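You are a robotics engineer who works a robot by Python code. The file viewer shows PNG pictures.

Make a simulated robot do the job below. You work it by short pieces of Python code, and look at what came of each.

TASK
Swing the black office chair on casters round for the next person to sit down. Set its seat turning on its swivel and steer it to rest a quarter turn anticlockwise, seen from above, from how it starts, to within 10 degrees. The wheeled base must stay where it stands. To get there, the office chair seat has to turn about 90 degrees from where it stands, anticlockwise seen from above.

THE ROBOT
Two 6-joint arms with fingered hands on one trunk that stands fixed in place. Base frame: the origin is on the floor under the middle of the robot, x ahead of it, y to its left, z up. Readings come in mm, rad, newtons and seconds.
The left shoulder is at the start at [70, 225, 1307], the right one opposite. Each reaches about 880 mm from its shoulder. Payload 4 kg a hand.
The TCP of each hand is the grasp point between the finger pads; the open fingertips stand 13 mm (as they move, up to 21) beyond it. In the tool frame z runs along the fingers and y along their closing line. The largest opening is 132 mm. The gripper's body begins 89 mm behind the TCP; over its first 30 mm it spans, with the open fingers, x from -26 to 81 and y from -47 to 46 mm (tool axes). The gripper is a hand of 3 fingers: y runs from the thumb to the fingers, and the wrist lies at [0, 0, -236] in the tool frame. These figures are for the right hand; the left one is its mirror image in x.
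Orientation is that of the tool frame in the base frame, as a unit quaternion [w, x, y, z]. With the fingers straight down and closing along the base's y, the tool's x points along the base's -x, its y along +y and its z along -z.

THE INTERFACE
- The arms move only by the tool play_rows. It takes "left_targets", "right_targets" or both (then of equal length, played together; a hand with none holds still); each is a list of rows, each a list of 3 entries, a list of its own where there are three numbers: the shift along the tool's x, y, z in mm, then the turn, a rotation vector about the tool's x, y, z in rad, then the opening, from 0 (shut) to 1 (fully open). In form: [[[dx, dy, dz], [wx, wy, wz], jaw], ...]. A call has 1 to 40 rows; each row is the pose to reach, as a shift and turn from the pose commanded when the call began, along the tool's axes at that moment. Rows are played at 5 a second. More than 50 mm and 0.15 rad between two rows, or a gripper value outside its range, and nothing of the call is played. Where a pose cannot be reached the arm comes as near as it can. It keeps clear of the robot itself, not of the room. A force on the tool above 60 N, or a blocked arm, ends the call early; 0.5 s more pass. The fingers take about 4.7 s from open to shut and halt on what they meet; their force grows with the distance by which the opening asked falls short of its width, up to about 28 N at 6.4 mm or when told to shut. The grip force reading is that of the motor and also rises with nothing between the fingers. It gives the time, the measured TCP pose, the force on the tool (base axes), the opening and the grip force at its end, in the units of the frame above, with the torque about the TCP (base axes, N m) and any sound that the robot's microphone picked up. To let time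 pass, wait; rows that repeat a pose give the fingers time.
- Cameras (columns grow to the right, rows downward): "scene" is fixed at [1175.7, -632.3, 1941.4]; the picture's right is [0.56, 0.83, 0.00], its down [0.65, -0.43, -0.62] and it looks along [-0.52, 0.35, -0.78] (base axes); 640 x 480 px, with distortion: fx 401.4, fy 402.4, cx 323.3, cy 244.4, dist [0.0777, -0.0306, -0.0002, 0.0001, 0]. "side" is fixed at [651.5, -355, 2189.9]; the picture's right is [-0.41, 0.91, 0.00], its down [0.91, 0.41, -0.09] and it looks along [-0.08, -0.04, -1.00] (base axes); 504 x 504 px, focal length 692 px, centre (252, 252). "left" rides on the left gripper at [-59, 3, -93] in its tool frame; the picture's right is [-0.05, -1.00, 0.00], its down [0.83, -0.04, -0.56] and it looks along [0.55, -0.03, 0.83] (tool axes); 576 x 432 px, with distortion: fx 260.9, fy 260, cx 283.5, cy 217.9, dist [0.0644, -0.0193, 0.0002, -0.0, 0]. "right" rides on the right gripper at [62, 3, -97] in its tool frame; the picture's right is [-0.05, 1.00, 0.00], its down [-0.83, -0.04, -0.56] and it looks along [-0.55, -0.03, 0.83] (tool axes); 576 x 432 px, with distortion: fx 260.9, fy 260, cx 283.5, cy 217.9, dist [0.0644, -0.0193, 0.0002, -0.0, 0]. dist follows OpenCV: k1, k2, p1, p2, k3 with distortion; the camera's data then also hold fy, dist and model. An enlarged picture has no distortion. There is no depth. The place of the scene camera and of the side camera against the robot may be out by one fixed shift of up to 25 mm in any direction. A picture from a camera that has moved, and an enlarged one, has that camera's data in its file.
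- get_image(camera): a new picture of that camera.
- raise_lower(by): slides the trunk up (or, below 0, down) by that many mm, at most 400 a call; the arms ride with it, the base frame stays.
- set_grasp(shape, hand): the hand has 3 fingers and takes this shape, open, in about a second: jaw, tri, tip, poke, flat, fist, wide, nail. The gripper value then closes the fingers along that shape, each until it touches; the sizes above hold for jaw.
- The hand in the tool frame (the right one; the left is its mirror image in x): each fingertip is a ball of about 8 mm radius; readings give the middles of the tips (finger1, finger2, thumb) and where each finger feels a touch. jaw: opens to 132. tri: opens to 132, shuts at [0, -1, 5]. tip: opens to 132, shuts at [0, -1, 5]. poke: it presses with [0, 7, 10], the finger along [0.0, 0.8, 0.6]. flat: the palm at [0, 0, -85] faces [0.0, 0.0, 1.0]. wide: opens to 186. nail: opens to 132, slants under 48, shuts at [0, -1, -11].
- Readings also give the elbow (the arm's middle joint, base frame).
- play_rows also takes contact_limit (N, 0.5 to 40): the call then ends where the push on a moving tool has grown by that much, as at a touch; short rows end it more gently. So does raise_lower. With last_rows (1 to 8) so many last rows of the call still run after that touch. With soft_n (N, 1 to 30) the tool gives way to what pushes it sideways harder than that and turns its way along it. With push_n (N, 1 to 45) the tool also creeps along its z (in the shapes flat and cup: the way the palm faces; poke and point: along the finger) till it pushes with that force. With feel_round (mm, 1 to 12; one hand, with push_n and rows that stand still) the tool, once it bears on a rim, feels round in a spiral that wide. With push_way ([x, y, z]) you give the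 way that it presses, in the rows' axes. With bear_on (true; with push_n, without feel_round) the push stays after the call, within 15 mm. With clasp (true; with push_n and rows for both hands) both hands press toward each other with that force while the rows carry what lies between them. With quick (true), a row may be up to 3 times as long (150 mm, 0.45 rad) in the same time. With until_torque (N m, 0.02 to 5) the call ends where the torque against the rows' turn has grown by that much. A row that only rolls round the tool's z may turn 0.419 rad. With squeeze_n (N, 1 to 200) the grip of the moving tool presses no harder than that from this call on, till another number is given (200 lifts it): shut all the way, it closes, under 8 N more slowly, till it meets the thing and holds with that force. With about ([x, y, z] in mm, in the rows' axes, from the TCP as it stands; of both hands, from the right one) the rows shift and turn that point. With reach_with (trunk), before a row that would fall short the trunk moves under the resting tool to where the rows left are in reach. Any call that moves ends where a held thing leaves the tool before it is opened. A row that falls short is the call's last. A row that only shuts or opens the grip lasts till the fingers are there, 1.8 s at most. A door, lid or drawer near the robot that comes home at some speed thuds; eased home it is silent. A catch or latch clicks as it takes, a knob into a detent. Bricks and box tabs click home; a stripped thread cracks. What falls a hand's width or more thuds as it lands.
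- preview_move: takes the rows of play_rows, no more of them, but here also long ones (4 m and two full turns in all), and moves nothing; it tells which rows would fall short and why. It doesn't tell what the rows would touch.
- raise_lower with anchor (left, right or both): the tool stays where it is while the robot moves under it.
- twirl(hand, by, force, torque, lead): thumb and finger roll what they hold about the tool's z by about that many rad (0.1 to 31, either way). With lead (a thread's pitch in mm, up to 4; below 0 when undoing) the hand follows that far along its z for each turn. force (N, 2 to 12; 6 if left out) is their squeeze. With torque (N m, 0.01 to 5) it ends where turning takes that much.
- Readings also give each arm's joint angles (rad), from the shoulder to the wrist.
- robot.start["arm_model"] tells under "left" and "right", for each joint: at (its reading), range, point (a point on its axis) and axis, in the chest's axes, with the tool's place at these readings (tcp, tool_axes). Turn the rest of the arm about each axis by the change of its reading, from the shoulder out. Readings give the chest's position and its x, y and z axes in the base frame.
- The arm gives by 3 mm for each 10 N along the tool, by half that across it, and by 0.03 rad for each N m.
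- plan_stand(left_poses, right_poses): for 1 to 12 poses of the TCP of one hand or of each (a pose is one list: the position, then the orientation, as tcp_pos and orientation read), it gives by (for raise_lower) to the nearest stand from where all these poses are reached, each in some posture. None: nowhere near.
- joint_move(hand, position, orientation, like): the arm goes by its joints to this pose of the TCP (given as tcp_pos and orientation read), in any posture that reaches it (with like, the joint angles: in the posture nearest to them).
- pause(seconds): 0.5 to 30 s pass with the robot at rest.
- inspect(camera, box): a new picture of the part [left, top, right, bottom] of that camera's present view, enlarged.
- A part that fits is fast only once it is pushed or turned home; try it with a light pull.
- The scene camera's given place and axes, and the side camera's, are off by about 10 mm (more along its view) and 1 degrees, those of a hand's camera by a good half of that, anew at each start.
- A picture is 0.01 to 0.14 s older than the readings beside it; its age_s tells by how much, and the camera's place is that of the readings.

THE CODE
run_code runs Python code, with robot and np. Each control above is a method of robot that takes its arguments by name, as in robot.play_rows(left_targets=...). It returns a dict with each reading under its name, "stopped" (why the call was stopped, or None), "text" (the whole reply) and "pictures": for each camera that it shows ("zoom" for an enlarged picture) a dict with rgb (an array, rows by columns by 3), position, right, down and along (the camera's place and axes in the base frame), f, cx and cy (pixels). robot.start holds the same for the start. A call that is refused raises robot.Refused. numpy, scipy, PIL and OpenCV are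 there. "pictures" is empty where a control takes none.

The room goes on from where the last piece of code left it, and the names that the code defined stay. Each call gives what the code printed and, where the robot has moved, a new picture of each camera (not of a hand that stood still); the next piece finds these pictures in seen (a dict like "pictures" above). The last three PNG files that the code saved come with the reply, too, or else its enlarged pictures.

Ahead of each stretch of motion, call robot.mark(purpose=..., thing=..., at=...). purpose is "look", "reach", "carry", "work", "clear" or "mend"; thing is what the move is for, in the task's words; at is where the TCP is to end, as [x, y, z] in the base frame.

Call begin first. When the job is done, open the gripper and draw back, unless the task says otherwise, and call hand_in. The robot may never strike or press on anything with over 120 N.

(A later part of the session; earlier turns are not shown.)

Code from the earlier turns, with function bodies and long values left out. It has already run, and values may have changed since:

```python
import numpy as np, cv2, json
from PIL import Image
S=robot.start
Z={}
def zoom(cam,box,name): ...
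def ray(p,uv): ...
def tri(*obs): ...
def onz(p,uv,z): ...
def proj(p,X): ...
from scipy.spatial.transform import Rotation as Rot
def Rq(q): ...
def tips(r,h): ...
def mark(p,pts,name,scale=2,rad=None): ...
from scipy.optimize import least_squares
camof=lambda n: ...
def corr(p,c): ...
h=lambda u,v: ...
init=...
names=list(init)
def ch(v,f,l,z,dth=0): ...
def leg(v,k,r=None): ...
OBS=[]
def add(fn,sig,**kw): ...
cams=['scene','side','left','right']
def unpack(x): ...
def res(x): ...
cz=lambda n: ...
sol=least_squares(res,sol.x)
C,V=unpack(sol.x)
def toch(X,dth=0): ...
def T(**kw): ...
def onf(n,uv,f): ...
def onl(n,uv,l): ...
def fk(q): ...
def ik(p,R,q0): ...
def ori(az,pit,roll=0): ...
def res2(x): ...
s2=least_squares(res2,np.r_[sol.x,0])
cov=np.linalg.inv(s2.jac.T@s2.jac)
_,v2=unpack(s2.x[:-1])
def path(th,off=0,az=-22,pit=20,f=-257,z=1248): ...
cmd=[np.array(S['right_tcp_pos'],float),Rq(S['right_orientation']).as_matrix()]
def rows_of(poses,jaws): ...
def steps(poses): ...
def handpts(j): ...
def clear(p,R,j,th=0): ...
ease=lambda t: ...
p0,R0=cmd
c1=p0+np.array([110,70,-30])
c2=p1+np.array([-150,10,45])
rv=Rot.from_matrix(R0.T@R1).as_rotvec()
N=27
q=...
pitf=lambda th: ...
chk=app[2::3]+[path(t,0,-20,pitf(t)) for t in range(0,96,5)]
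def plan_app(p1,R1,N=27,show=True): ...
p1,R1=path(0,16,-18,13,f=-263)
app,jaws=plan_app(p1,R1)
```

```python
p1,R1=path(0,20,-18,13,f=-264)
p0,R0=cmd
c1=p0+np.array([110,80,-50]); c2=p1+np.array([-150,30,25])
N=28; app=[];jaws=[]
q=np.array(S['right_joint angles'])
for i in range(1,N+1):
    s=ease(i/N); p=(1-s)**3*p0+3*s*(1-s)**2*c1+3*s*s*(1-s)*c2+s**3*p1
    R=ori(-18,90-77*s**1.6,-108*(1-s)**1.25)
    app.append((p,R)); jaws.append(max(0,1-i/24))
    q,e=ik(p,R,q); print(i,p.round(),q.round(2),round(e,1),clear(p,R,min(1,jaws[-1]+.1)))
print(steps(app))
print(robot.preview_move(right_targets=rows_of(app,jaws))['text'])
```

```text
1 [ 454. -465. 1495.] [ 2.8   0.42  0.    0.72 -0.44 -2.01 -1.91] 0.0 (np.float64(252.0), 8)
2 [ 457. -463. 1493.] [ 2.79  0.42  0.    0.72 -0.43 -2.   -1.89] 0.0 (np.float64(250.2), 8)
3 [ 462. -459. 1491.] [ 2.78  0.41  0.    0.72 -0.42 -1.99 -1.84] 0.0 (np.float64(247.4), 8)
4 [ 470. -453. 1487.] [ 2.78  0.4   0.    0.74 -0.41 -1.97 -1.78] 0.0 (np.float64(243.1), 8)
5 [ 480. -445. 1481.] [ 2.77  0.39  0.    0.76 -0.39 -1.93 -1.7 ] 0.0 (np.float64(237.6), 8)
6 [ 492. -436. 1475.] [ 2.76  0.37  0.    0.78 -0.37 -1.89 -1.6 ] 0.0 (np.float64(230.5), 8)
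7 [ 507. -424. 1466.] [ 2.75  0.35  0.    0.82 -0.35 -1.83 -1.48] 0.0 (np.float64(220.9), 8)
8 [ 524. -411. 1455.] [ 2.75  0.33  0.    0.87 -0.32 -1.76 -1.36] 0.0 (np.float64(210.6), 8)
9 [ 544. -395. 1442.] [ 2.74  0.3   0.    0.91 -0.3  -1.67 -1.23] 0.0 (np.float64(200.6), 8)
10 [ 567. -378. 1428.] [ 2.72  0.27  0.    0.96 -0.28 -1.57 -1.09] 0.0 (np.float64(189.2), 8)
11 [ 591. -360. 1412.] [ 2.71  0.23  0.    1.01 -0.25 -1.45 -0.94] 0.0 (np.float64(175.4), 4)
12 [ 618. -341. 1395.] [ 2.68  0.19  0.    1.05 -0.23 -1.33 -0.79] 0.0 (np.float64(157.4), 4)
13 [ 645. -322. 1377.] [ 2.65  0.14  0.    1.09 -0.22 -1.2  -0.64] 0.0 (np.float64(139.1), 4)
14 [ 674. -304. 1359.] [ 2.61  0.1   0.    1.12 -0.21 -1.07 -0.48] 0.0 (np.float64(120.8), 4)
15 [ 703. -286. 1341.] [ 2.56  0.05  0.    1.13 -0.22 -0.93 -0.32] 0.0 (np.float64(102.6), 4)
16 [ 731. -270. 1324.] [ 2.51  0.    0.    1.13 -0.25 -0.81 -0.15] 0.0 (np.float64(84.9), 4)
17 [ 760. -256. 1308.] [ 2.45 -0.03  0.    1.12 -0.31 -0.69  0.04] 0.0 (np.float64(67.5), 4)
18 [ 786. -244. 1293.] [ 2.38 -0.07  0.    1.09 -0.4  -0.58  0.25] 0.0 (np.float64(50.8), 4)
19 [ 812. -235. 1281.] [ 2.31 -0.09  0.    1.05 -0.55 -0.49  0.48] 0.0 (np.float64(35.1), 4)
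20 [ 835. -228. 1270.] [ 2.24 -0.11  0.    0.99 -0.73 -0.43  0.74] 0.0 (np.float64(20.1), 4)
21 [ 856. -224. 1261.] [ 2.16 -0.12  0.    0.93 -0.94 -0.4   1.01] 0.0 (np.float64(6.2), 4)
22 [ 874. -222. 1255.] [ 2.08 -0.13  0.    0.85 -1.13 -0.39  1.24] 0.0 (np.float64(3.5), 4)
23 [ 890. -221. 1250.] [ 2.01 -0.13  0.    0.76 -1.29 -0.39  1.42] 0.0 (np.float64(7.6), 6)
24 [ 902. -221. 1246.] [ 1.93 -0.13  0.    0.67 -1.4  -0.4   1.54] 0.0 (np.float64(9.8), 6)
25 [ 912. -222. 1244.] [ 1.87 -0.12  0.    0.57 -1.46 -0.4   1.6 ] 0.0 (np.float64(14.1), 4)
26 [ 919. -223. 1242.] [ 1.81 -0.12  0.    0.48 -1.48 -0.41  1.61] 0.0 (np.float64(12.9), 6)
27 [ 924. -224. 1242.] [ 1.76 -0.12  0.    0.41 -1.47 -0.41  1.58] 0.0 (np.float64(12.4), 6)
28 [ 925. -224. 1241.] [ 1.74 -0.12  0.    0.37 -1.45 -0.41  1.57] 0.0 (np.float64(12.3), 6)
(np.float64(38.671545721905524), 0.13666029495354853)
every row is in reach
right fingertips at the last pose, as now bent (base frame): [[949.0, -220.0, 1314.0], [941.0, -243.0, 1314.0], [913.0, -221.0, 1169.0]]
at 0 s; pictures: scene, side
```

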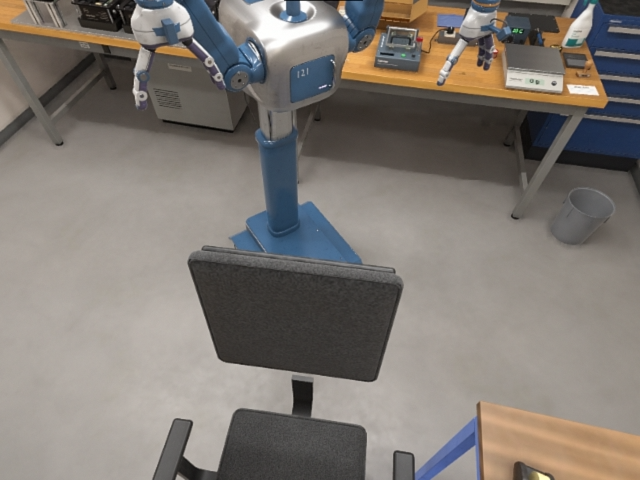

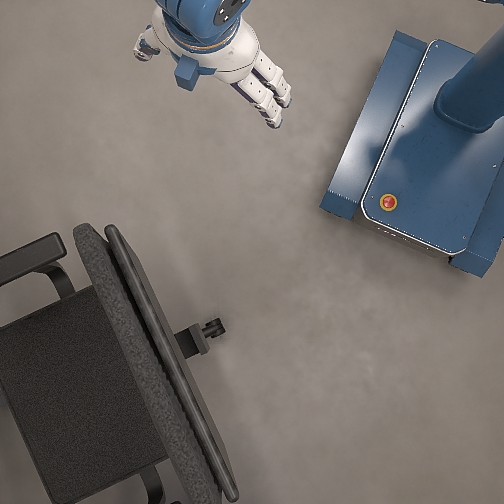

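```python
c2=p1+np.array([-150,80,25]); c1=p0+np.array([90,90,-50])
app=[];jaws=[];q=np.array(S['right_joint angles']);cl=[];qs=[]
for i in range(1,N+1):
    s=ease(i/N); p=(1-s)**3*p0+3*s*(1-s)**2*c1+3*s*s*(1-s)*c2+s**3*p1
    R=ori(-18,90-77*s**1.6,-108*(1-s)**1.25)
    app.append((p,R)); jaws.append(max(0,1-i/24)); q,e=ik(p,R,q); qs.append(q); cl.append(clear(p,R,min(1,jaws[-1]+.1))[0])
pv=robot.preview_move(right_targets=rows_of(app,jaws))['text']
print(cl[-10:],steps(app),np.abs(np.diff(qs,axis=0)).max(0).round(2),pv)
def play(poses,jaws,**kw):
    r=robot.play_rows(right_targets=rows_of(poses,jaws),**kw)
    if r['stopped']: cmd[:]=[np.array(r['right_tcp_pos'],float),Rq(r['right_orientation']).as_matrix()]
    else: cmd[:]=list(poses[-1])
    print(r['text']); return r
if min(cl)>10 and pv.startswith('every'):
    robot.mark(purpose='reach',thing='black office chair',at=[float(x) for x in p1])
    r=play(app,jaws)
```

```text
[np.float64(47.6), np.float64(31.4), np.float64(18.8), np.float64(15.2), np.float64(16.2), np.float64(15.1), np.float64(17.3), np.float64(14.7), np.float64(12.8), np.float64(12.3)] (np.float64(40.17682448894157), 0.13666029495354853) [0.08 0.05 0.   0.09 0.2  0.13 0.25] every row is in reach
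right fingertips at the last pose, as now bent (base frame): [[949.0, -220.0, 1314.0], [941.0, -243.0, 1314.0], [913.0, -221.0, 1169.0]]
time: 6.2
left_tcp_pos: [547.2, 225.0, 1376.1]
left_orientation: [-0.002, 0.0, 1.0, 0.0]
left_force: [-0.2, 0.2, -0.5]
left_ft_torque: [-0.04, -0.01, 0.02]
left_opening: 131.9
left_gripper_force: 0.1
left_shape: jaw
left_fingertips: [[-11.4, 74.1, 5.1], [12.0, 73.9, 4.5], [-1.0, -76.0, 4.6]]
left_joint angles: [2.827, 0.0, 0.0, 1.29, 0.0, -1.522, 1.571]
left_elbow: [197.8, 223.6, 1604.9]
right_tcp_pos: [929.3, -225.8, 1241.4]
right_orientation: [0.504, 0.639, 0.459, 0.355]
right_force: [-0.6, -0.5, 0.3]
right_ft_torque: [-0.01, -0.02, 0.04]
right_opening: 0.0
right_gripper_force: 2.6
right_shape: jaw
right_fingertips: [[11.9, 5.0, 4.8], [-12.1, 5.3, 5.4], [-0.2, -2.9, 3.7]]
right_joint angles: [1.929, -0.131, 0.0, 0.698, -1.735, -0.438, 1.906]
right_elbow: [377.6, -184.0, 1391.5]
right joints allow a turn about the tool's z of: [1.396, -4.538]
trunk travel left (down, up): [-840.0, 0.0]
chest position: [25.5, -0.5, 1305.4]
chest axes: [[0.9998, -0.0001, -0.0193], [0.0001, 1.0, 0.0], [0.0193, 0.0, 0.9998]]
at 6 s; pictures: scene, right, side
```

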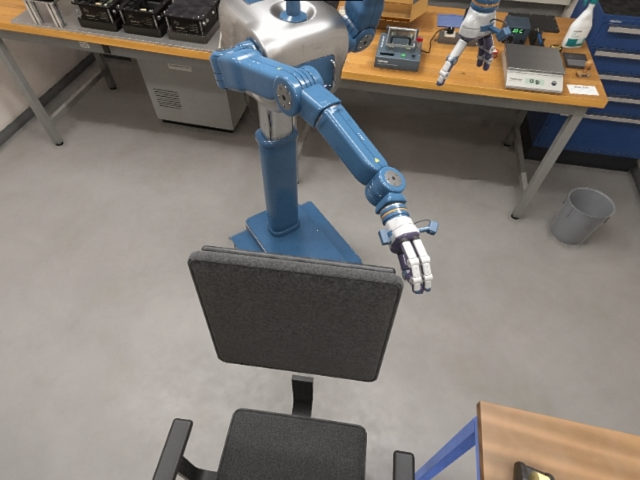

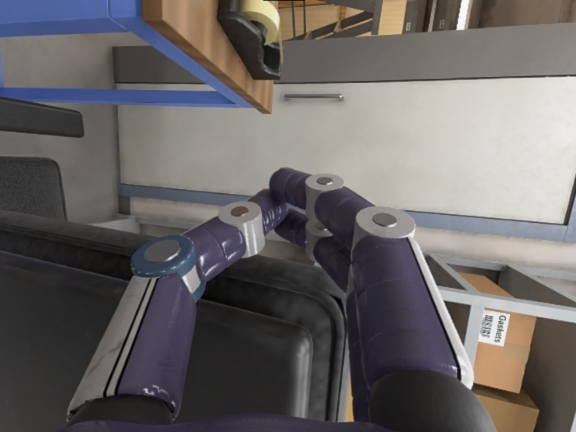

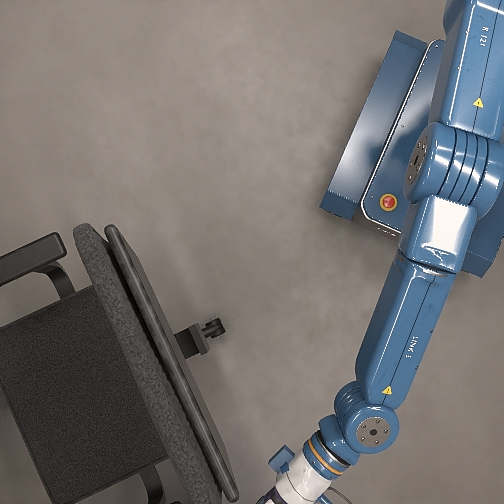

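```python
print([toch(t) for t in tips(r,'right')], cmd[0], Rot.from_matrix(cmd[1].T@Rq(r['right_orientation']).as_matrix()).as_rotvec())
zoom('scene',[345,210,465,300],'c7'); mark(cz('c7'),list(tips(r,'right'))+[ch(V,-254,210,1248)],'c7',2,8)
def handpts(j):
    y=8+66*j; pts=[]
    for x in (12,-12): pts+=[([x,y,5],8),([x,30+32*j,-42],12),([x,18+52*j,-17],11),([x,35,-85],12)]
    pts+=[([0,-y,4],9),([0,-32-32*j,-42],13),([0,-35,-85],13),([62,3,-105],25),([0,0,-236],55),([-58,0,-103],14)]
    pts+=[([0,yy,zz],30) for yy in(-20,20) for zz in (-115,-150,-190)]
    return pts
from scipy.interpolate import PchipInterpolator as PI
pitf=PI([-5,0,10,20,30,45,60,75,100],[13,14,25,35,42,47,48,47,44])
def stroke(th,off=0):
    return path(th,off,np.interp(th,[0,20,100],[-18,-24,-24]),float(pitf(th)),f=np.interp(th,[0,15],[-262,-258]))
q=np.array(r['right_joint angles'])
for th in range(0,96,6):
    p,R=stroke(th); q,e=ik(p-[26,0,-12],R,q); print(th,p.round(),q.round(2),clear(p,R,0,th))
```

```text
[array([-269.4,  261.1, 1245. ]), array([-259.9,  239.1, 1245.4]), array([-267.7,  248.7, 1237.7])] [ 925.08432671 -223.99774843 1241.32979475] [ 0.01472842 -0.01946246 -0.00459927]
c7 {'position': array([1175.7, -632.3, 1941.4]), 'right': array([0.556 , 0.8312, 0.    ]), 'down': array([ 0.6492, -0.4343, -0.6244]), 'along': array([-0.519 ,  0.3472, -0.7811]), 'f': 2149.6, 'cx': -114.0, 'cy': 183.4, 'age_s': 0.088, 'rgb': (480, 640, 3)}
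0 [ 913. -240. 1241.] [ 2.03 -0.1   0.    0.91 -1.96 -0.41  2.14] (np.float64(-1.0), 5)
6 [ 880. -249. 1242.] [ 2.17 -0.11  0.    1.1  -1.81 -0.4   2.05] (np.float64(-1.9), 6)
12 [ 847. -260. 1243.] [ 2.28 -0.09  0.    1.21 -1.5  -0.37  1.77] (np.float64(-3.8), 6)
18 [ 816. -275. 1244.] [ 2.37 -0.07  0.    1.31 -1.22 -0.37  1.5 ] (np.float64(-3.6), 6)
24 [ 785. -292. 1245.] [ 2.45 -0.02  0.    1.4  -1.04 -0.38  1.3 ] (np.float64(-2.6), 6)
30 [ 756. -313. 1245.] [ 2.52  0.04  0.    1.49 -0.96 -0.39  1.17] (np.float64(-1.8), 6)
36 [ 730. -336. 1246.] [ 2.59  0.12  0.    1.57 -0.95 -0.4   1.1 ] (np.float64(-1.2), 6)
42 [ 706. -363. 1246.] [ 2.65  0.21  0.    1.63 -1.   -0.42  1.06] (np.float64(-1.0), 4)
48 [ 685. -391. 1246.] [ 2.71  0.32  0.    1.68 -1.1  -0.45  1.05] (np.float64(-1.0), 4)
54 [ 667. -422. 1246.] [ 2.76  0.44  0.    1.72 -1.2  -0.5   1.04] (np.float64(-1.0), 4)
60 [ 653. -454. 1246.] [ 2.81  0.57  0.    1.73 -1.28 -0.55  1.  ] (np.float64(-1.0), 4)
66 [ 642. -488. 1246.] [ 2.86  0.7   0.    1.71 -1.36 -0.6   0.94] (np.float64(-1.0), 4)
72 [ 635. -522. 1246.] [ 2.89  0.81  0.    1.68 -1.41 -0.65  0.85] (np.float64(-1.0), 4)
78 [ 631. -558. 1246.] [ 2.91  0.91  0.    1.62 -1.42 -0.68  0.75] (np.float64(-1.0), 4)
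84 [ 631. -593. 1246.] [ 2.91  0.96  0.    1.53 -1.38 -0.68  0.62] (np.float64(-1.0), 4)
90 [ 635. -628. 1246.] [ 2.86  0.99  0.    1.41 -1.29 -0.65  0.47] (np.float64(-1.0), 4)
at 6 s; pictures: c7.png
```

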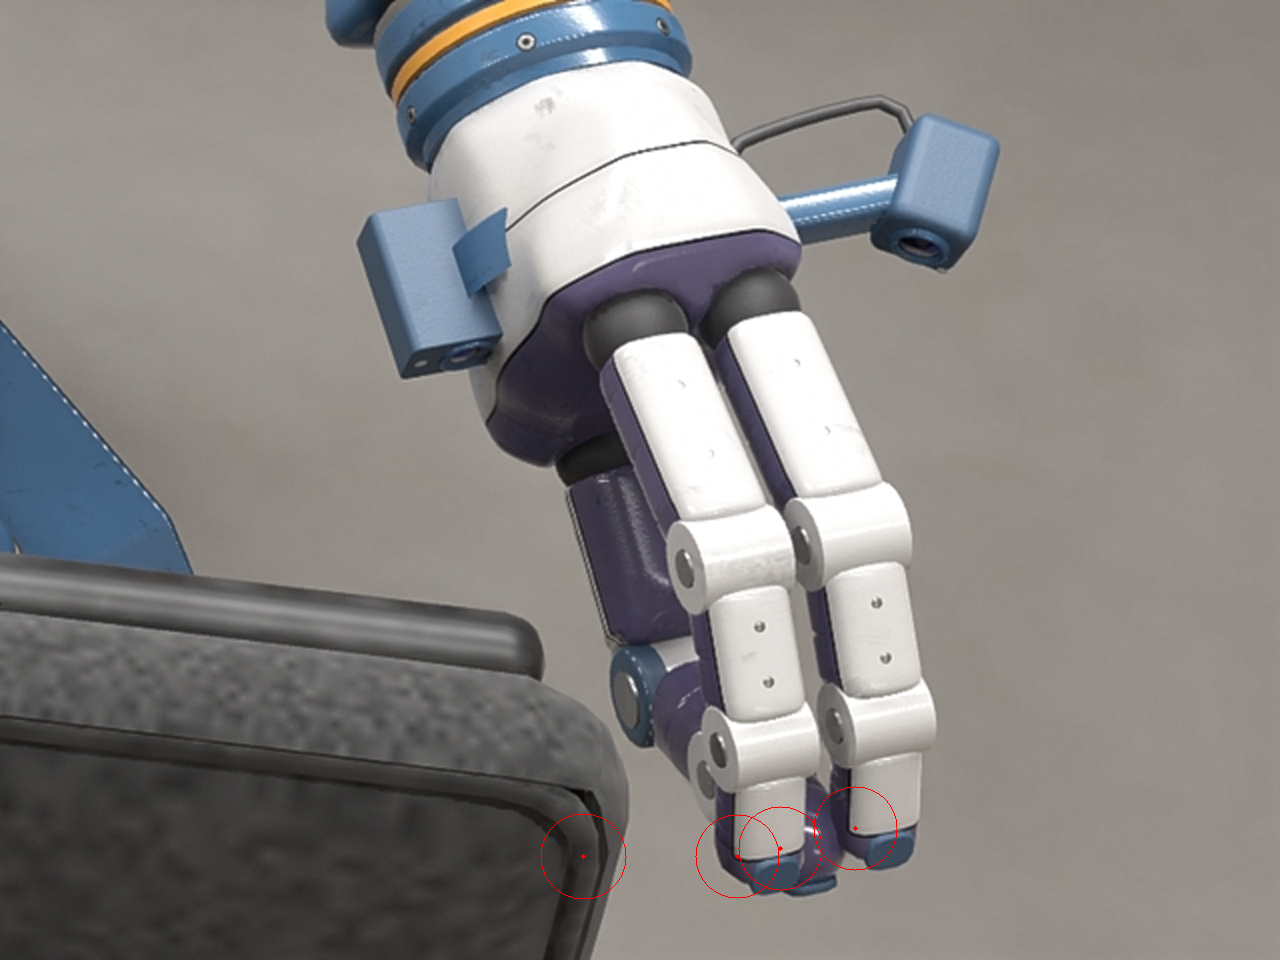

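```python
def prof(n,up,down):
    t=np.arange(n)+.5; v=np.minimum(1,np.minimum(t/up,(n-t)/down)); return np.cumsum(v)/v.sum()
us=-3.5+43.5*prof(38,9,10)
pa,Ra=cmd; pb,Rb=stroke(0)
seg=[]
for u in us:
    if u<0:
        s=(u+3.5)/3.5; seg.append((pa+(pb-pa)*s,Ra@Rot.from_rotvec(s*Rot.from_matrix(Ra.T@Rb).as_rotvec()).as_matrix()))
    else: seg.append(stroke(u))
pv=robot.preview_move(right_targets=rows_of(seg,[0]*len(seg)))['text']; print(steps(seg),pv)
if pv.startswith('every'):
    robot.mark(purpose='work',thing='office chair seat',at=[float(x) for x in seg[-1][0]])
    r=play(seg,[0]*len(seg))
    ia=robot.get_image(camera='side'); Z['sa']=ia['pictures']['side']; print(ia.get('time'))
    Image.fromarray(Z['sa']['rgb']).save('sa.png')
```

```text
(np.float64(9.04574623372228), 0.0367066832846164) every row is in reach
right fingertips at the last pose, as now bent (base frame): [[724.0, -346.0, 1247.0], [715.0, -368.0, 1247.0], [713.0, -354.0, 1243.0]]
time: 14.8
left_tcp_pos: [547.0, 225.0, 1376.2]
left_orientation: [-0.002, 0.0, 1.0, 0.0]
left_force: [-0.5, 0.4, -0.4]
left_ft_torque: [0.0, 0.01, -0.01]
left_opening: 131.9
left_gripper_force: 0.0
left_shape: jaw
left_fingertips: [[-11.4, 74.1, 5.1], [12.0, 73.9, 4.5], [-1.0, -76.0, 4.6]]
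left_joint angles: [2.826, 0.0, 0.0, 1.288, 0.0, -1.522, 1.571]
left_elbow: [197.8, 223.6, 1604.9]
right_tcp_pos: [711.9, -353.2, 1248.9]
right_orientation: [0.313, 0.778, 0.506, 0.203]
right_force: [0.0, 1.1, 0.3]
right_ft_torque: [-0.02, -0.04, 0.03]
right_opening: 0.0
right_gripper_force: 2.9
right_shape: jaw
right_fingertips: [[12.6, 4.1, 6.0], [-11.4, 4.7, 4.5], [-0.3, -4.0, 3.1]]
right_touch: [-, [-20.4, 24.1, -6.9], -]
right_joint angles: [2.637, 0.185, 0.0, 1.618, -1.009, -0.405, 1.094]
right_elbow: [251.0, -285.7, 1570.1]
right joints allow a turn about the tool's z of: [1.92, -4.014]
trunk travel left (down, up): [-840.0, 0.0]
chest position: [25.2, -0.6, 1305.4]
chest axes: [[0.9998, 0.0, -0.019], [0.0, 1.0, 0.0], [0.019, 0.0, 0.9998]]
None
at 15 s; pictures: scene, right, side, sa.png
```

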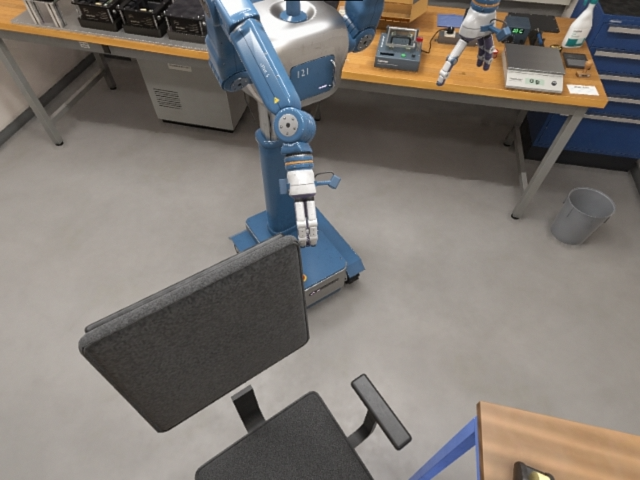

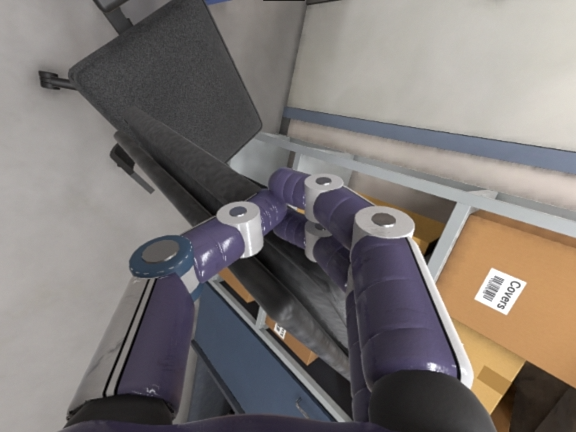

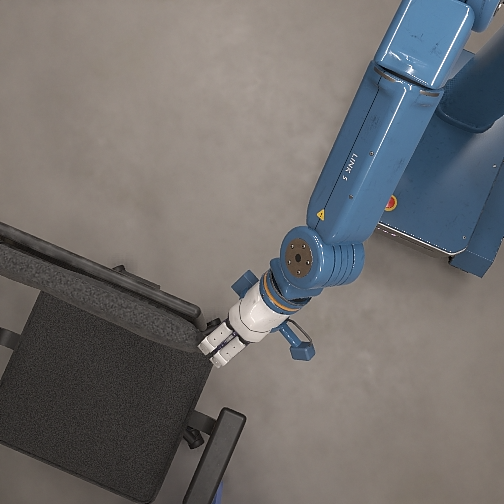

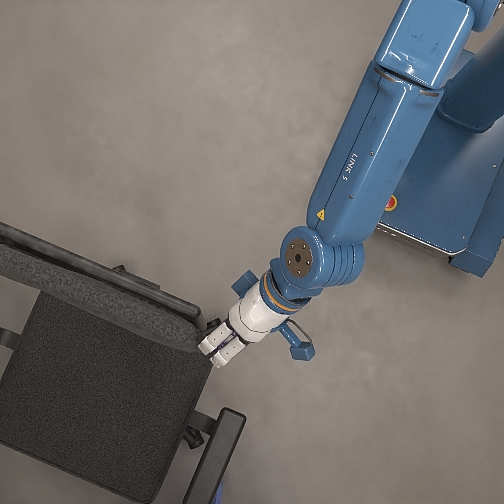

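```python
def model(dth):
    return [ch(V,V['shf'],s*V['shl'],V['shz'],dth) for s in(-1,1)]+[ch(V,-247,s*207,1278.6,dth) for s in(-1,1)]+[ch(V,V['srf'],s*V['srl'],V['srz'],dth) for s in(-1,1)]+[ch(V,V['arf'],s*V['arl'],V['arz'],dth) for s in(-1,1)]+[ch(V,V['pf'],0,V['pz'],dth)]+[leg(V,k) for k in range(5)]
zoom('side',[0,200,270,470],'s7'); mark(cz('s7'),model(40),'s7',2)
zoom('side',[160,295,244,379],'s8'); mark(cz('s8'),model(40),'s8',2)
zoom('scene',[70,210,430,480],'c8'); mark(cz('c8'),model(40),'c8',2)
print(toch(np.array(r['right_tcp_pos'])+Rq(r['right_orientation']).apply([-20.4,24.1,-6.9]),40),[toch(t,40) for t in tips(r,'right')])
```

```text
s7 {'position': array([ 651.5, -355. , 2189.9]), 'right': array([-0.4104,  0.9119,  0.    ]), 'down': array([ 0.9084,  0.4089, -0.0869]), 'along': array([-0.0792, -0.0357, -0.9962]), 'f': 1292.4, 'cx': 470.4, 'cy': 97.1, 'age_s': 0.085, 'rgb': (504, 504, 3)}
s8 {'position': array([ 651.5, -355. , 2189.9]), 'right': array([-0.4104,  0.9119,  0.    ]), 'down': array([ 0.9084,  0.4089, -0.0869]), 'along': array([-0.0792, -0.0357, -0.9962]), 'f': 4154.2, 'cx': 552.0, 'cy': -258.0, 'age_s': 0.085, 'rgb': (504, 504, 3)}
c8 {'position': array([1175.7, -632.3, 1941.4]), 'right': array([0.556 , 0.8312, 0.    ]), 'down': array([ 0.6492, -0.4343, -0.6244]), 'along': array([-0.519 ,  0.3472, -0.7811]), 'f': 727.6, 'cx': 447.7, 'cy': 62.9, 'age_s': 0.086, 'rgb': (480, 640, 3)}
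[-259.7  209.4 1270.6] [array([-251.9,  241.9, 1247.4]), array([-261.8,  220.1, 1248.9]), array([-264.1,  233.1, 1243.9])]
at 15 s; pictures: s7.png, s8.png, c8.png
```

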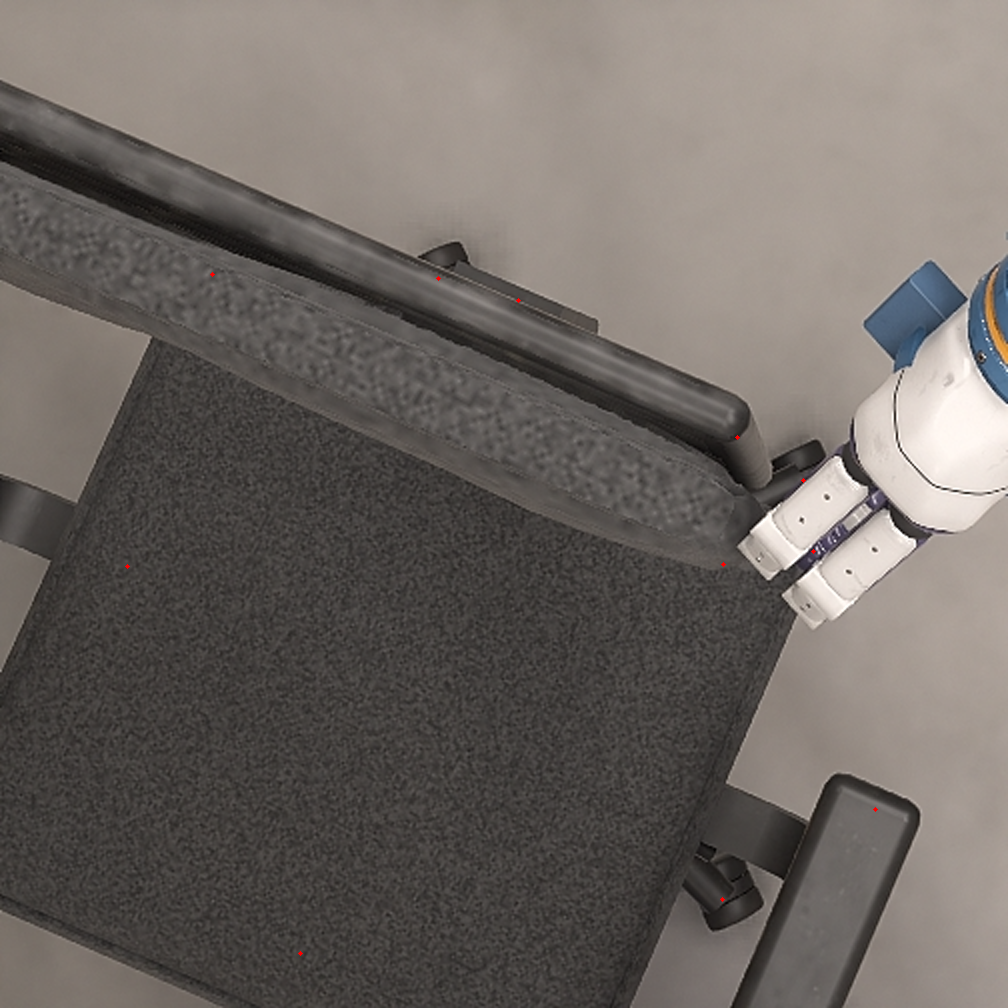

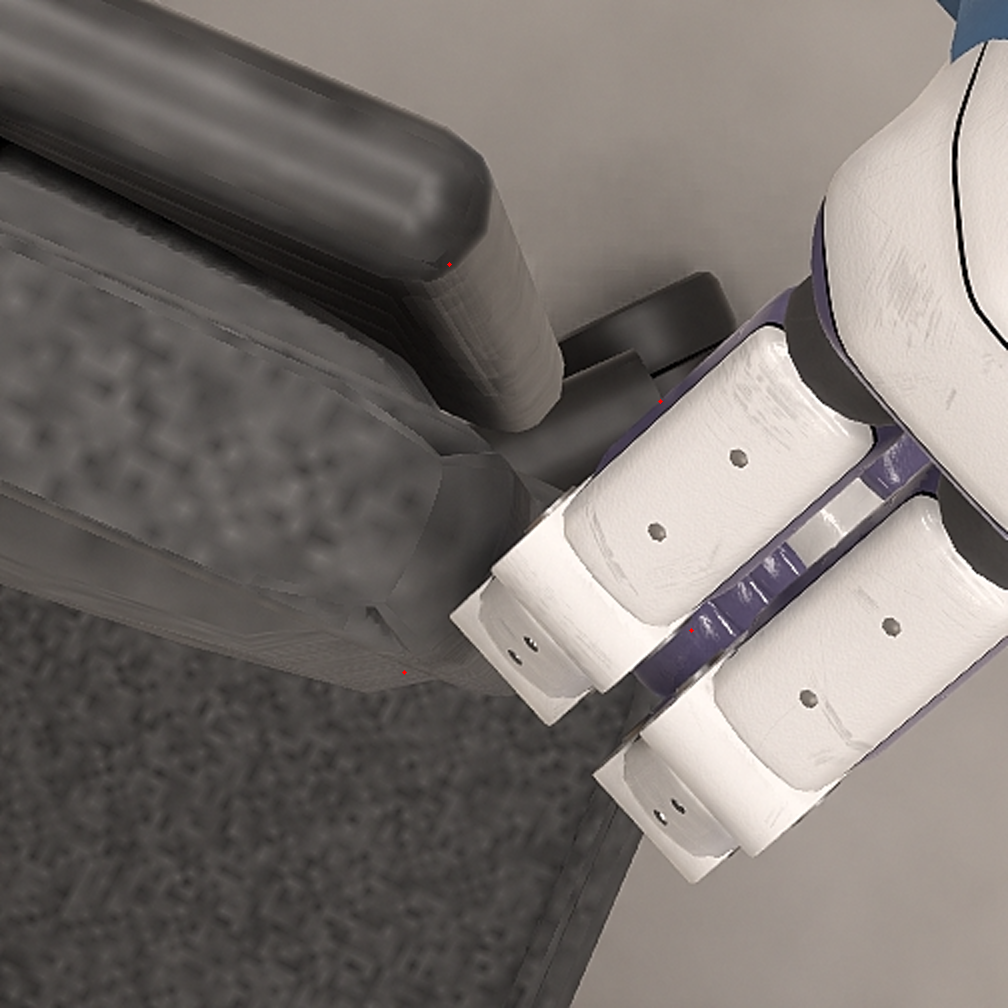

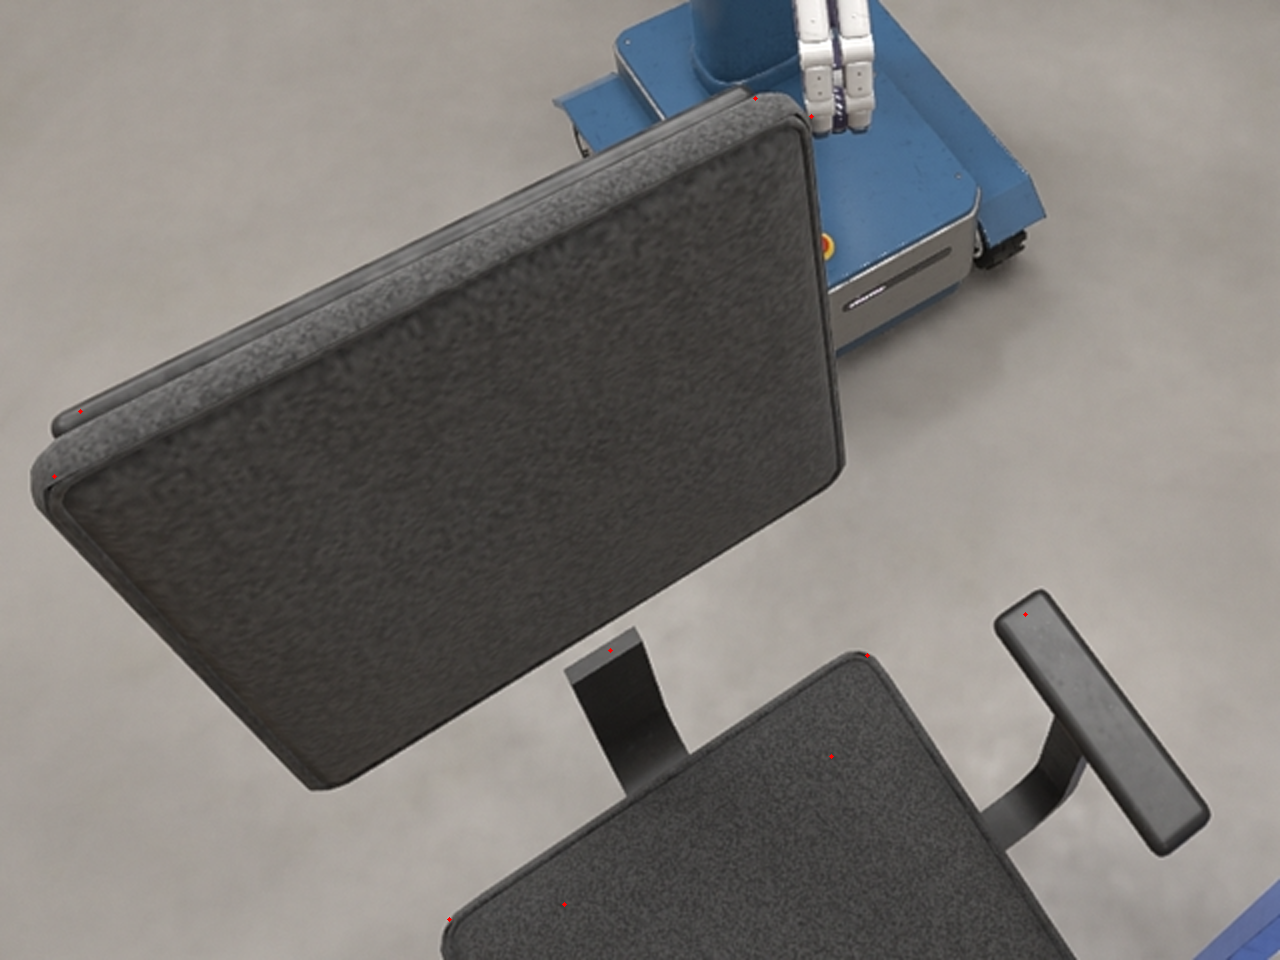

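```python
us=40+48*prof(40,8,12)
def stroke2(u):
    p,R=stroke(u); return p-[0,0,7*(u-40)/48],R
seg=[stroke2(u) for u in us]
pv=robot.preview_move(right_targets=rows_of(seg,[0]*len(seg)))['text']; print(steps(seg),pv)
if pv.startswith('every'):
    robot.mark(purpose='work',thing='office chair seat',at=[float(x) for x in seg[-1][0]])
    r=play(seg,[0]*len(seg))
    zoom('side',[0,100,330,430],'s9'); mark(cz('s9'),model(90),'s9',2)
    zoom('scene',[0,210,360,480],'c9'); mark(cz('c9'),model(90),'c9',2)
```

```text
(np.float64(9.437142604283858), 0.003613734638728104) every row is in reach
right fingertips at the last pose, as now bent (base frame): [[643.0, -608.0, 1239.0], [633.0, -630.0, 1239.0], [631.0, -616.0, 1235.0]]
time: 23.1
left_tcp_pos: [546.9, 225.1, 1376.2]
left_orientation: [-0.002, 0.0, 1.0, 0.0]
left_force: [-0.3, -0.1, 0.3]
left_ft_torque: [-0.04, 0.01, 0.0]
left_opening: 131.9
left_gripper_force: 0.0
left_shape: jaw
left_fingertips: [[-11.4, 74.1, 5.1], [12.0, 73.9, 4.5], [-1.0, -76.0, 4.6]]
left_joint angles: [2.826, 0.0, 0.0, 1.288, 0.0, -1.522, 1.571]
left_elbow: [200.5, 225.8, 1603.9]
right_tcp_pos: [632.3, -616.9, 1240.6]
right_orientation: [0.316, 0.778, 0.503, 0.204]
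right_force: [-0.4, -0.6, -0.1]
right_ft_torque: [0.05, 0.0, 0.0]
right_opening: 0.0
right_gripper_force: 3.2
right_shape: jaw
right_fingertips: [[12.6, 4.1, 6.0], [-11.4, 4.7, 4.5], [-0.3, -4.0, 3.1]]
right_touch: [-, [-13.5, 27.5, -3.0], -]
right_joint angles: [2.878, 0.998, 0.0, 1.466, -1.365, -0.639, 0.56]
right_elbow: [142.3, -495.2, 1468.1]
right joints allow a turn about the tool's z of: [2.443, -3.491]
trunk travel left (down, up): [-840.0, 0.0]
chest position: [25.1, -0.4, 1305.4]
chest axes: [[0.9998, 0.0, -0.0189], [0.0, 1.0, -0.0001], [0.0189, 0.0001, 0.9998]]
s9 {'position': array([ 651.5, -355. , 2189.9]), 'right': array([-0.4104,  0.9119,  0.    ]), 'down': array([ 0.9084,  0.4089, -0.0869]), 'along': array([-0.0792, -0.0357, -0.9962]), 'f': 1057.4, 'cx': 384.9, 'cy': 232.1, 'age_s': 0.074, 'rgb': (504, 504, 3)}
c9 {'position': array([1175.7, -632.3, 1941.4]), 'right': array([0.556 , 0.8312, 0.    ]), 'down': array([ 0.6492, -0.4343, -0.6244]), 'along': array([-0.519 ,  0.3472, -0.7811]), 'f': 729.4, 'cx': 570.1, 'cy': 62.1, 'age_s': 0.075, 'rgb': (480, 640, 3)}
at 23 s; pictures: scene, right, side, s9.png, c9.png
```

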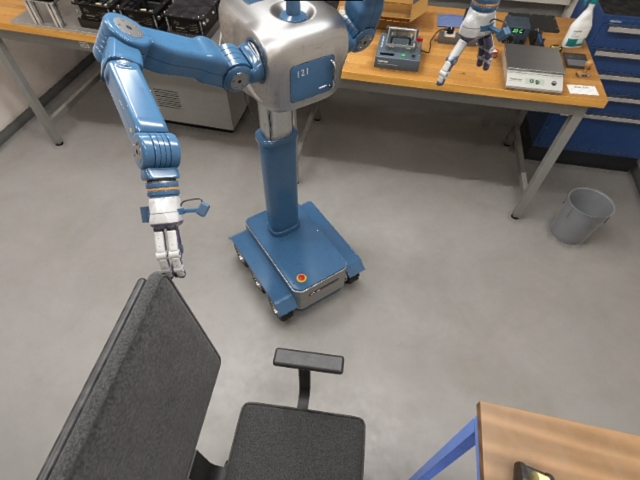

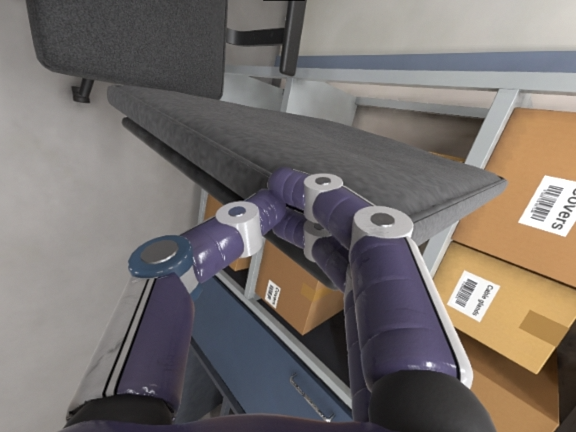

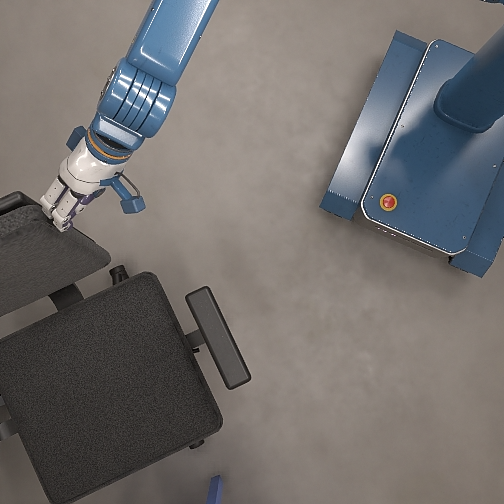

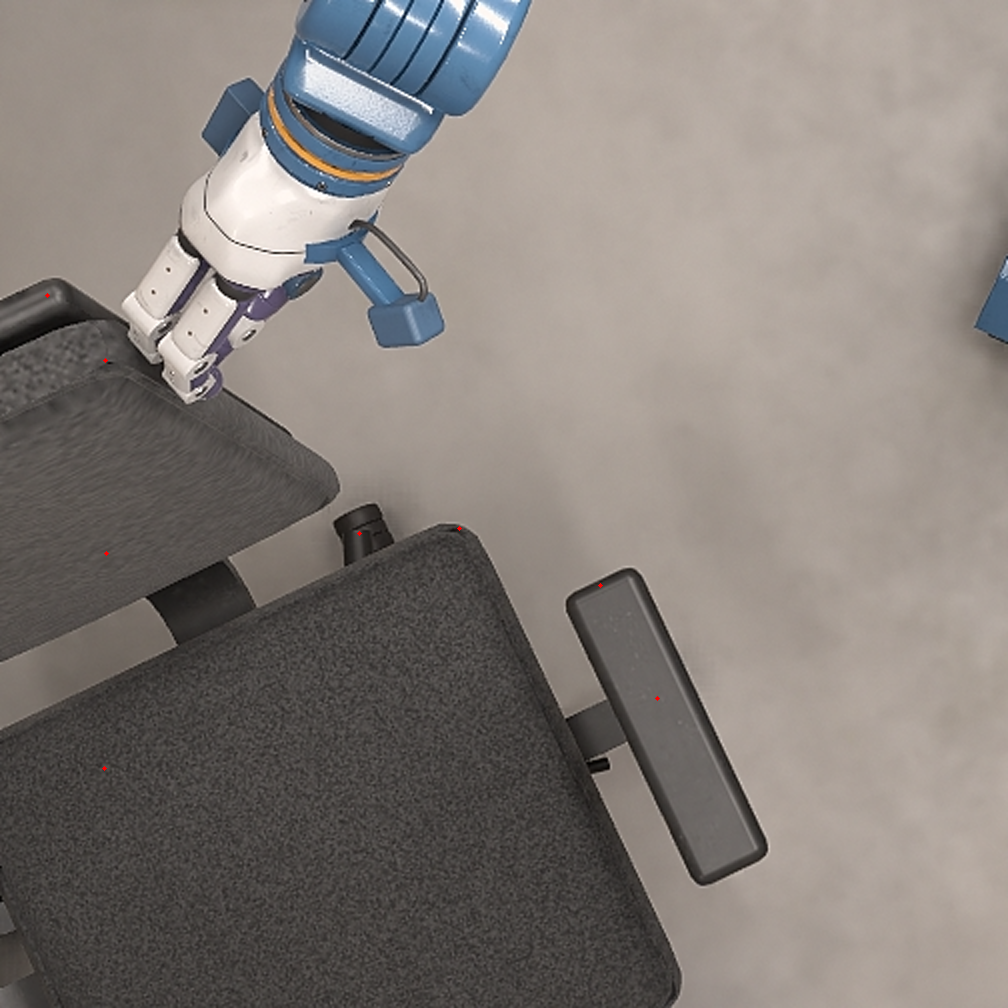

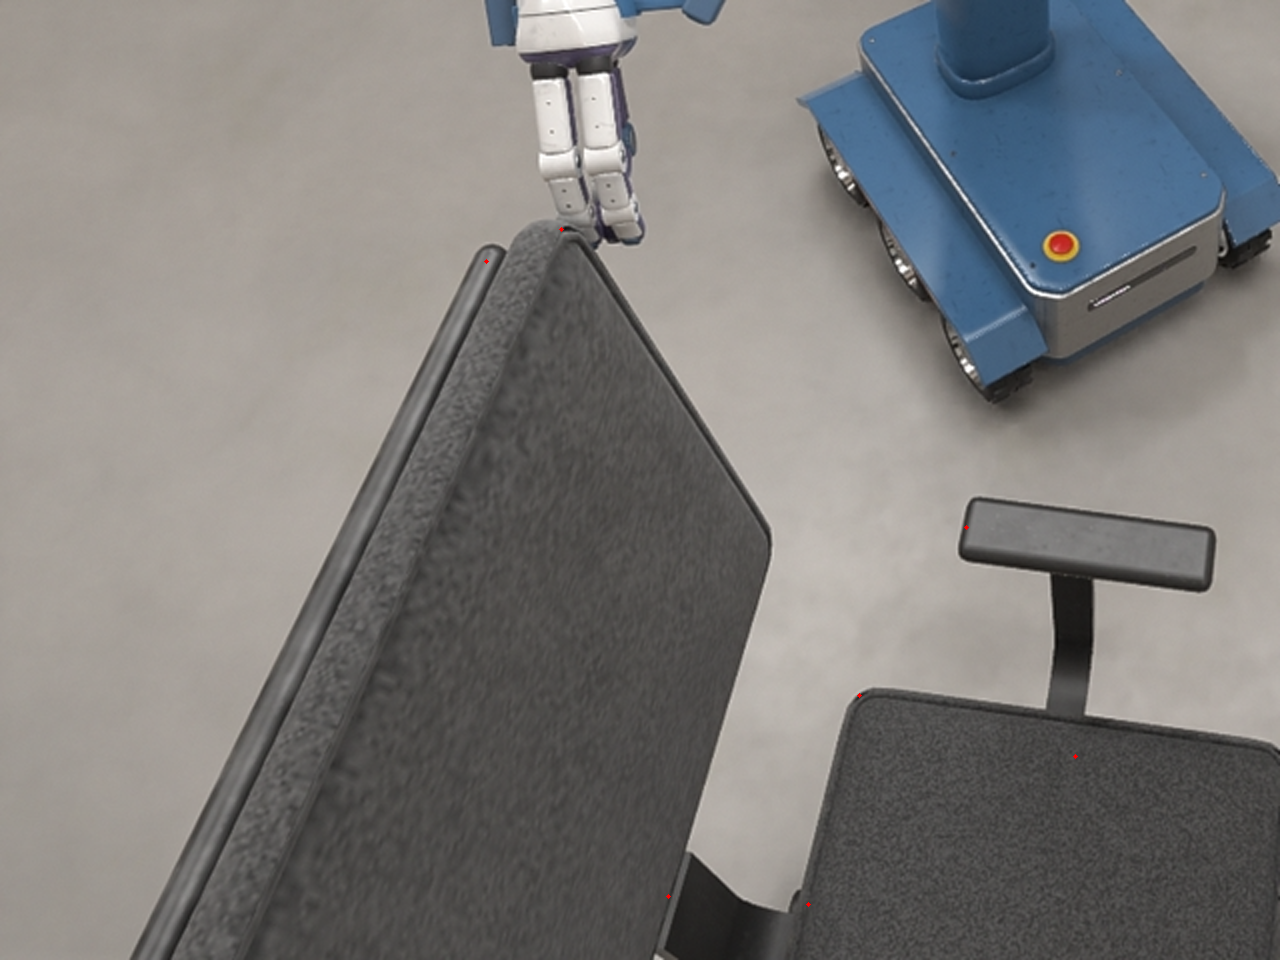

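```python
pa,Ra=cmd; pe=pa+np.array([-130,80,110.])
n=26; seg=[(pa+(pe-pa)*(1-(1-ease(i/n))**1.6),Ra) for i in range(1,n+1)]; jw=[float(np.clip((i-5)/21,0,1)) for i in range(1,n+1)]
cl=[float(clear(p,R,j,90)[0]) for (p,R),j in zip(seg,jw)]; print(cl)
q=np.array(r['right_joint angles'])
for p,R in seg[4::5]+[seg[-1]]:
    q,e=ik(p-[26,0,-12],R,q); print(q.round(2),round(e,1))
pv=robot.preview_move(right_targets=rows_of(seg,jw))['text']; print(steps(seg),pv)
```

```text
[8.7, 11.4, 15.6, 21.4, 28.6, 34.9, 42.1, 50.0, 58.7, 68.7, 79.5, 90.5, 101.4, 111.7, 121.0, 129.5, 136.6, 142.6, 147.3, 150.9, 153.3, 154.9, 155.7, 156.0, 156.0, 155.9]
[ 2.97  1.02  0.    1.52 -1.4  -0.74  0.58] 4.6
[ 2.97  0.86  0.    1.49 -1.2  -0.88  0.52] 40.8
[ 2.97  0.73  0.    1.41 -0.99 -1.06  0.42] 73.5
[ 2.97  0.67  0.    1.35 -0.89 -1.17  0.36] 89.9
[ 2.97  0.66  0.    1.33 -0.87 -1.19  0.35] 93.1
[ 2.97  0.66  0.    1.33 -0.87 -1.19  0.35] 93.1
(np.float64(13.43618333802465), 0.0) right hand would fall short: row 8, 9, 10, 11, 12, 13, 14, 15, 16, 17, 18, 19, 20, 21, 22, 23, 24, 25, 26 (row 8: joint 1 at its end (1 is at the shoulder); short by 12.0 mm and 0.0 rad; the last pose is in reach with the trunk moved by -300.0 mm; with reach_with the robot looks for a place from which the rows are in reach)
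right fingertips at the last pose, as now bent (base frame): [[512.0, -528.0, 1348.0], [503.0, -549.0, 1348.0], [501.0, -536.0, 1344.0]]
at 23 s; pictures: scene, side
```

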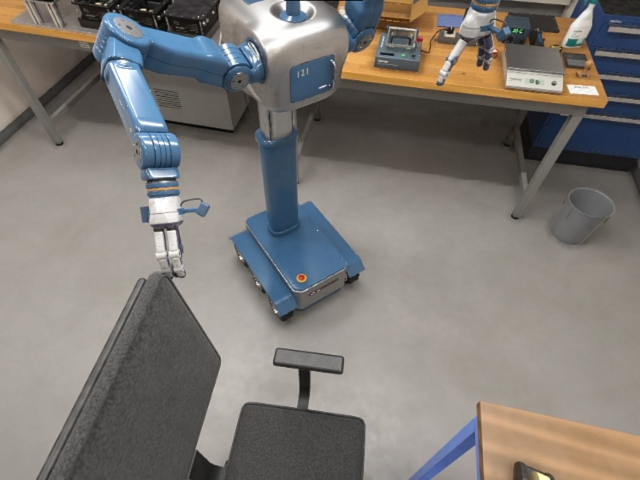

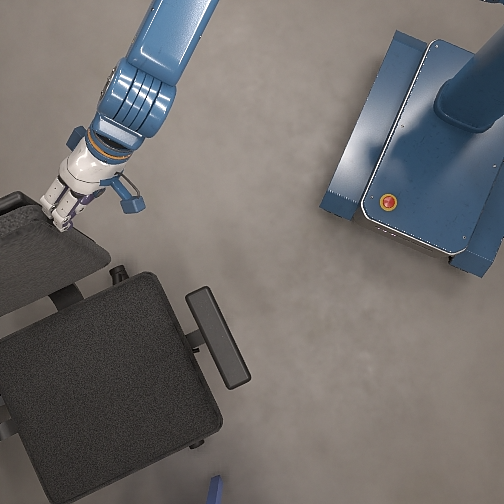

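```python
pe=pa+np.array([-115,150,10.]); Re=ori(-24,70); rv=Rot.from_matrix(Ra.T@Re).as_rotvec()
n=26; ss=[1-(1-ease(i/n))**1.4 for i in range(1,n+1)]
seg=[(pa+(pe-pa)*s,Ra@Rot.from_rotvec(rv*s).as_matrix()) for s in ss]; jw=[float(np.clip((i-3)/23,0,1)) for i in range(1,n+1)]
cl=[float(clear(p,R,j,90)[0]) for (p,R),j in zip(seg,jw)]; print(cl)
q=np.array(r['right_joint angles'])
for p,R in seg[4::5]+[seg[-1]]:
    q,e=ik(p-[26,0,-12],R,q); print(q.round(2),round(e,1))
pv=robot.preview_move(right_targets=rows_of(seg,jw))['text']; print(steps(seg),pv)
if pv.startswith('every') and np.all(np.diff(cl[:15])>0):
    robot.mark(purpose='clear',thing='black office chair',at=[float(x) for x in pe])
    r=play(seg,jw)
    zoom('side',[0,100,330,430],'s10'); mark(cz('s10'),model(90),'s10',2)
    zoom('scene',[0,210,360,480],'c10'); mark(cz('c10'),model(90),'c10',2)
```

```text
[8.8, 11.6, 16.2, 20.5, 26.2, 33.2, 41.3, 50.4, 60.1, 70.4, 80.7, 91.0, 100.9, 110.1, 118.6, 126.1, 132.5, 137.9, 141.9, 144.7, 146.3, 147.0, 146.5, 145.3, 143.5, 141.5]
[ 2.93  0.99  0.    1.52 -1.36 -0.73  0.57] 0.0
[ 2.97  0.91  0.    1.59 -1.23 -0.89  0.58] 8.5
[ 2.97  0.79  0.    1.64 -1.04 -1.02  0.57] 19.0
[ 2.97  0.72  0.    1.67 -0.93 -1.09  0.56] 24.1
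[ 2.97  0.7   0.    1.67 -0.9  -1.11  0.56] 25.3
[ 2.97  0.7   0.    1.67 -0.9  -1.11  0.56] 25.3
(np.float64(12.844115135253512), 0.028831398816994497) right hand would fall short: row 16, 17, 18, 19, 20, 21, 22, 23, 24, 25, 26 (row 16: joint 1 at its end (1 is at the shoulder); short by 12.0 mm and 0.017 rad; the last pose is in reach with the trunk moved by -250.0 mm; with reach_with the robot looks for a place from which the rows are in reach)
right fingertips at the last pose, as now bent (base frame): [[527.0, -457.0, 1246.0], [517.0, -479.0, 1246.0], [515.0, -465.0, 1245.0]]
at 23 s; pictures: scene, side
```

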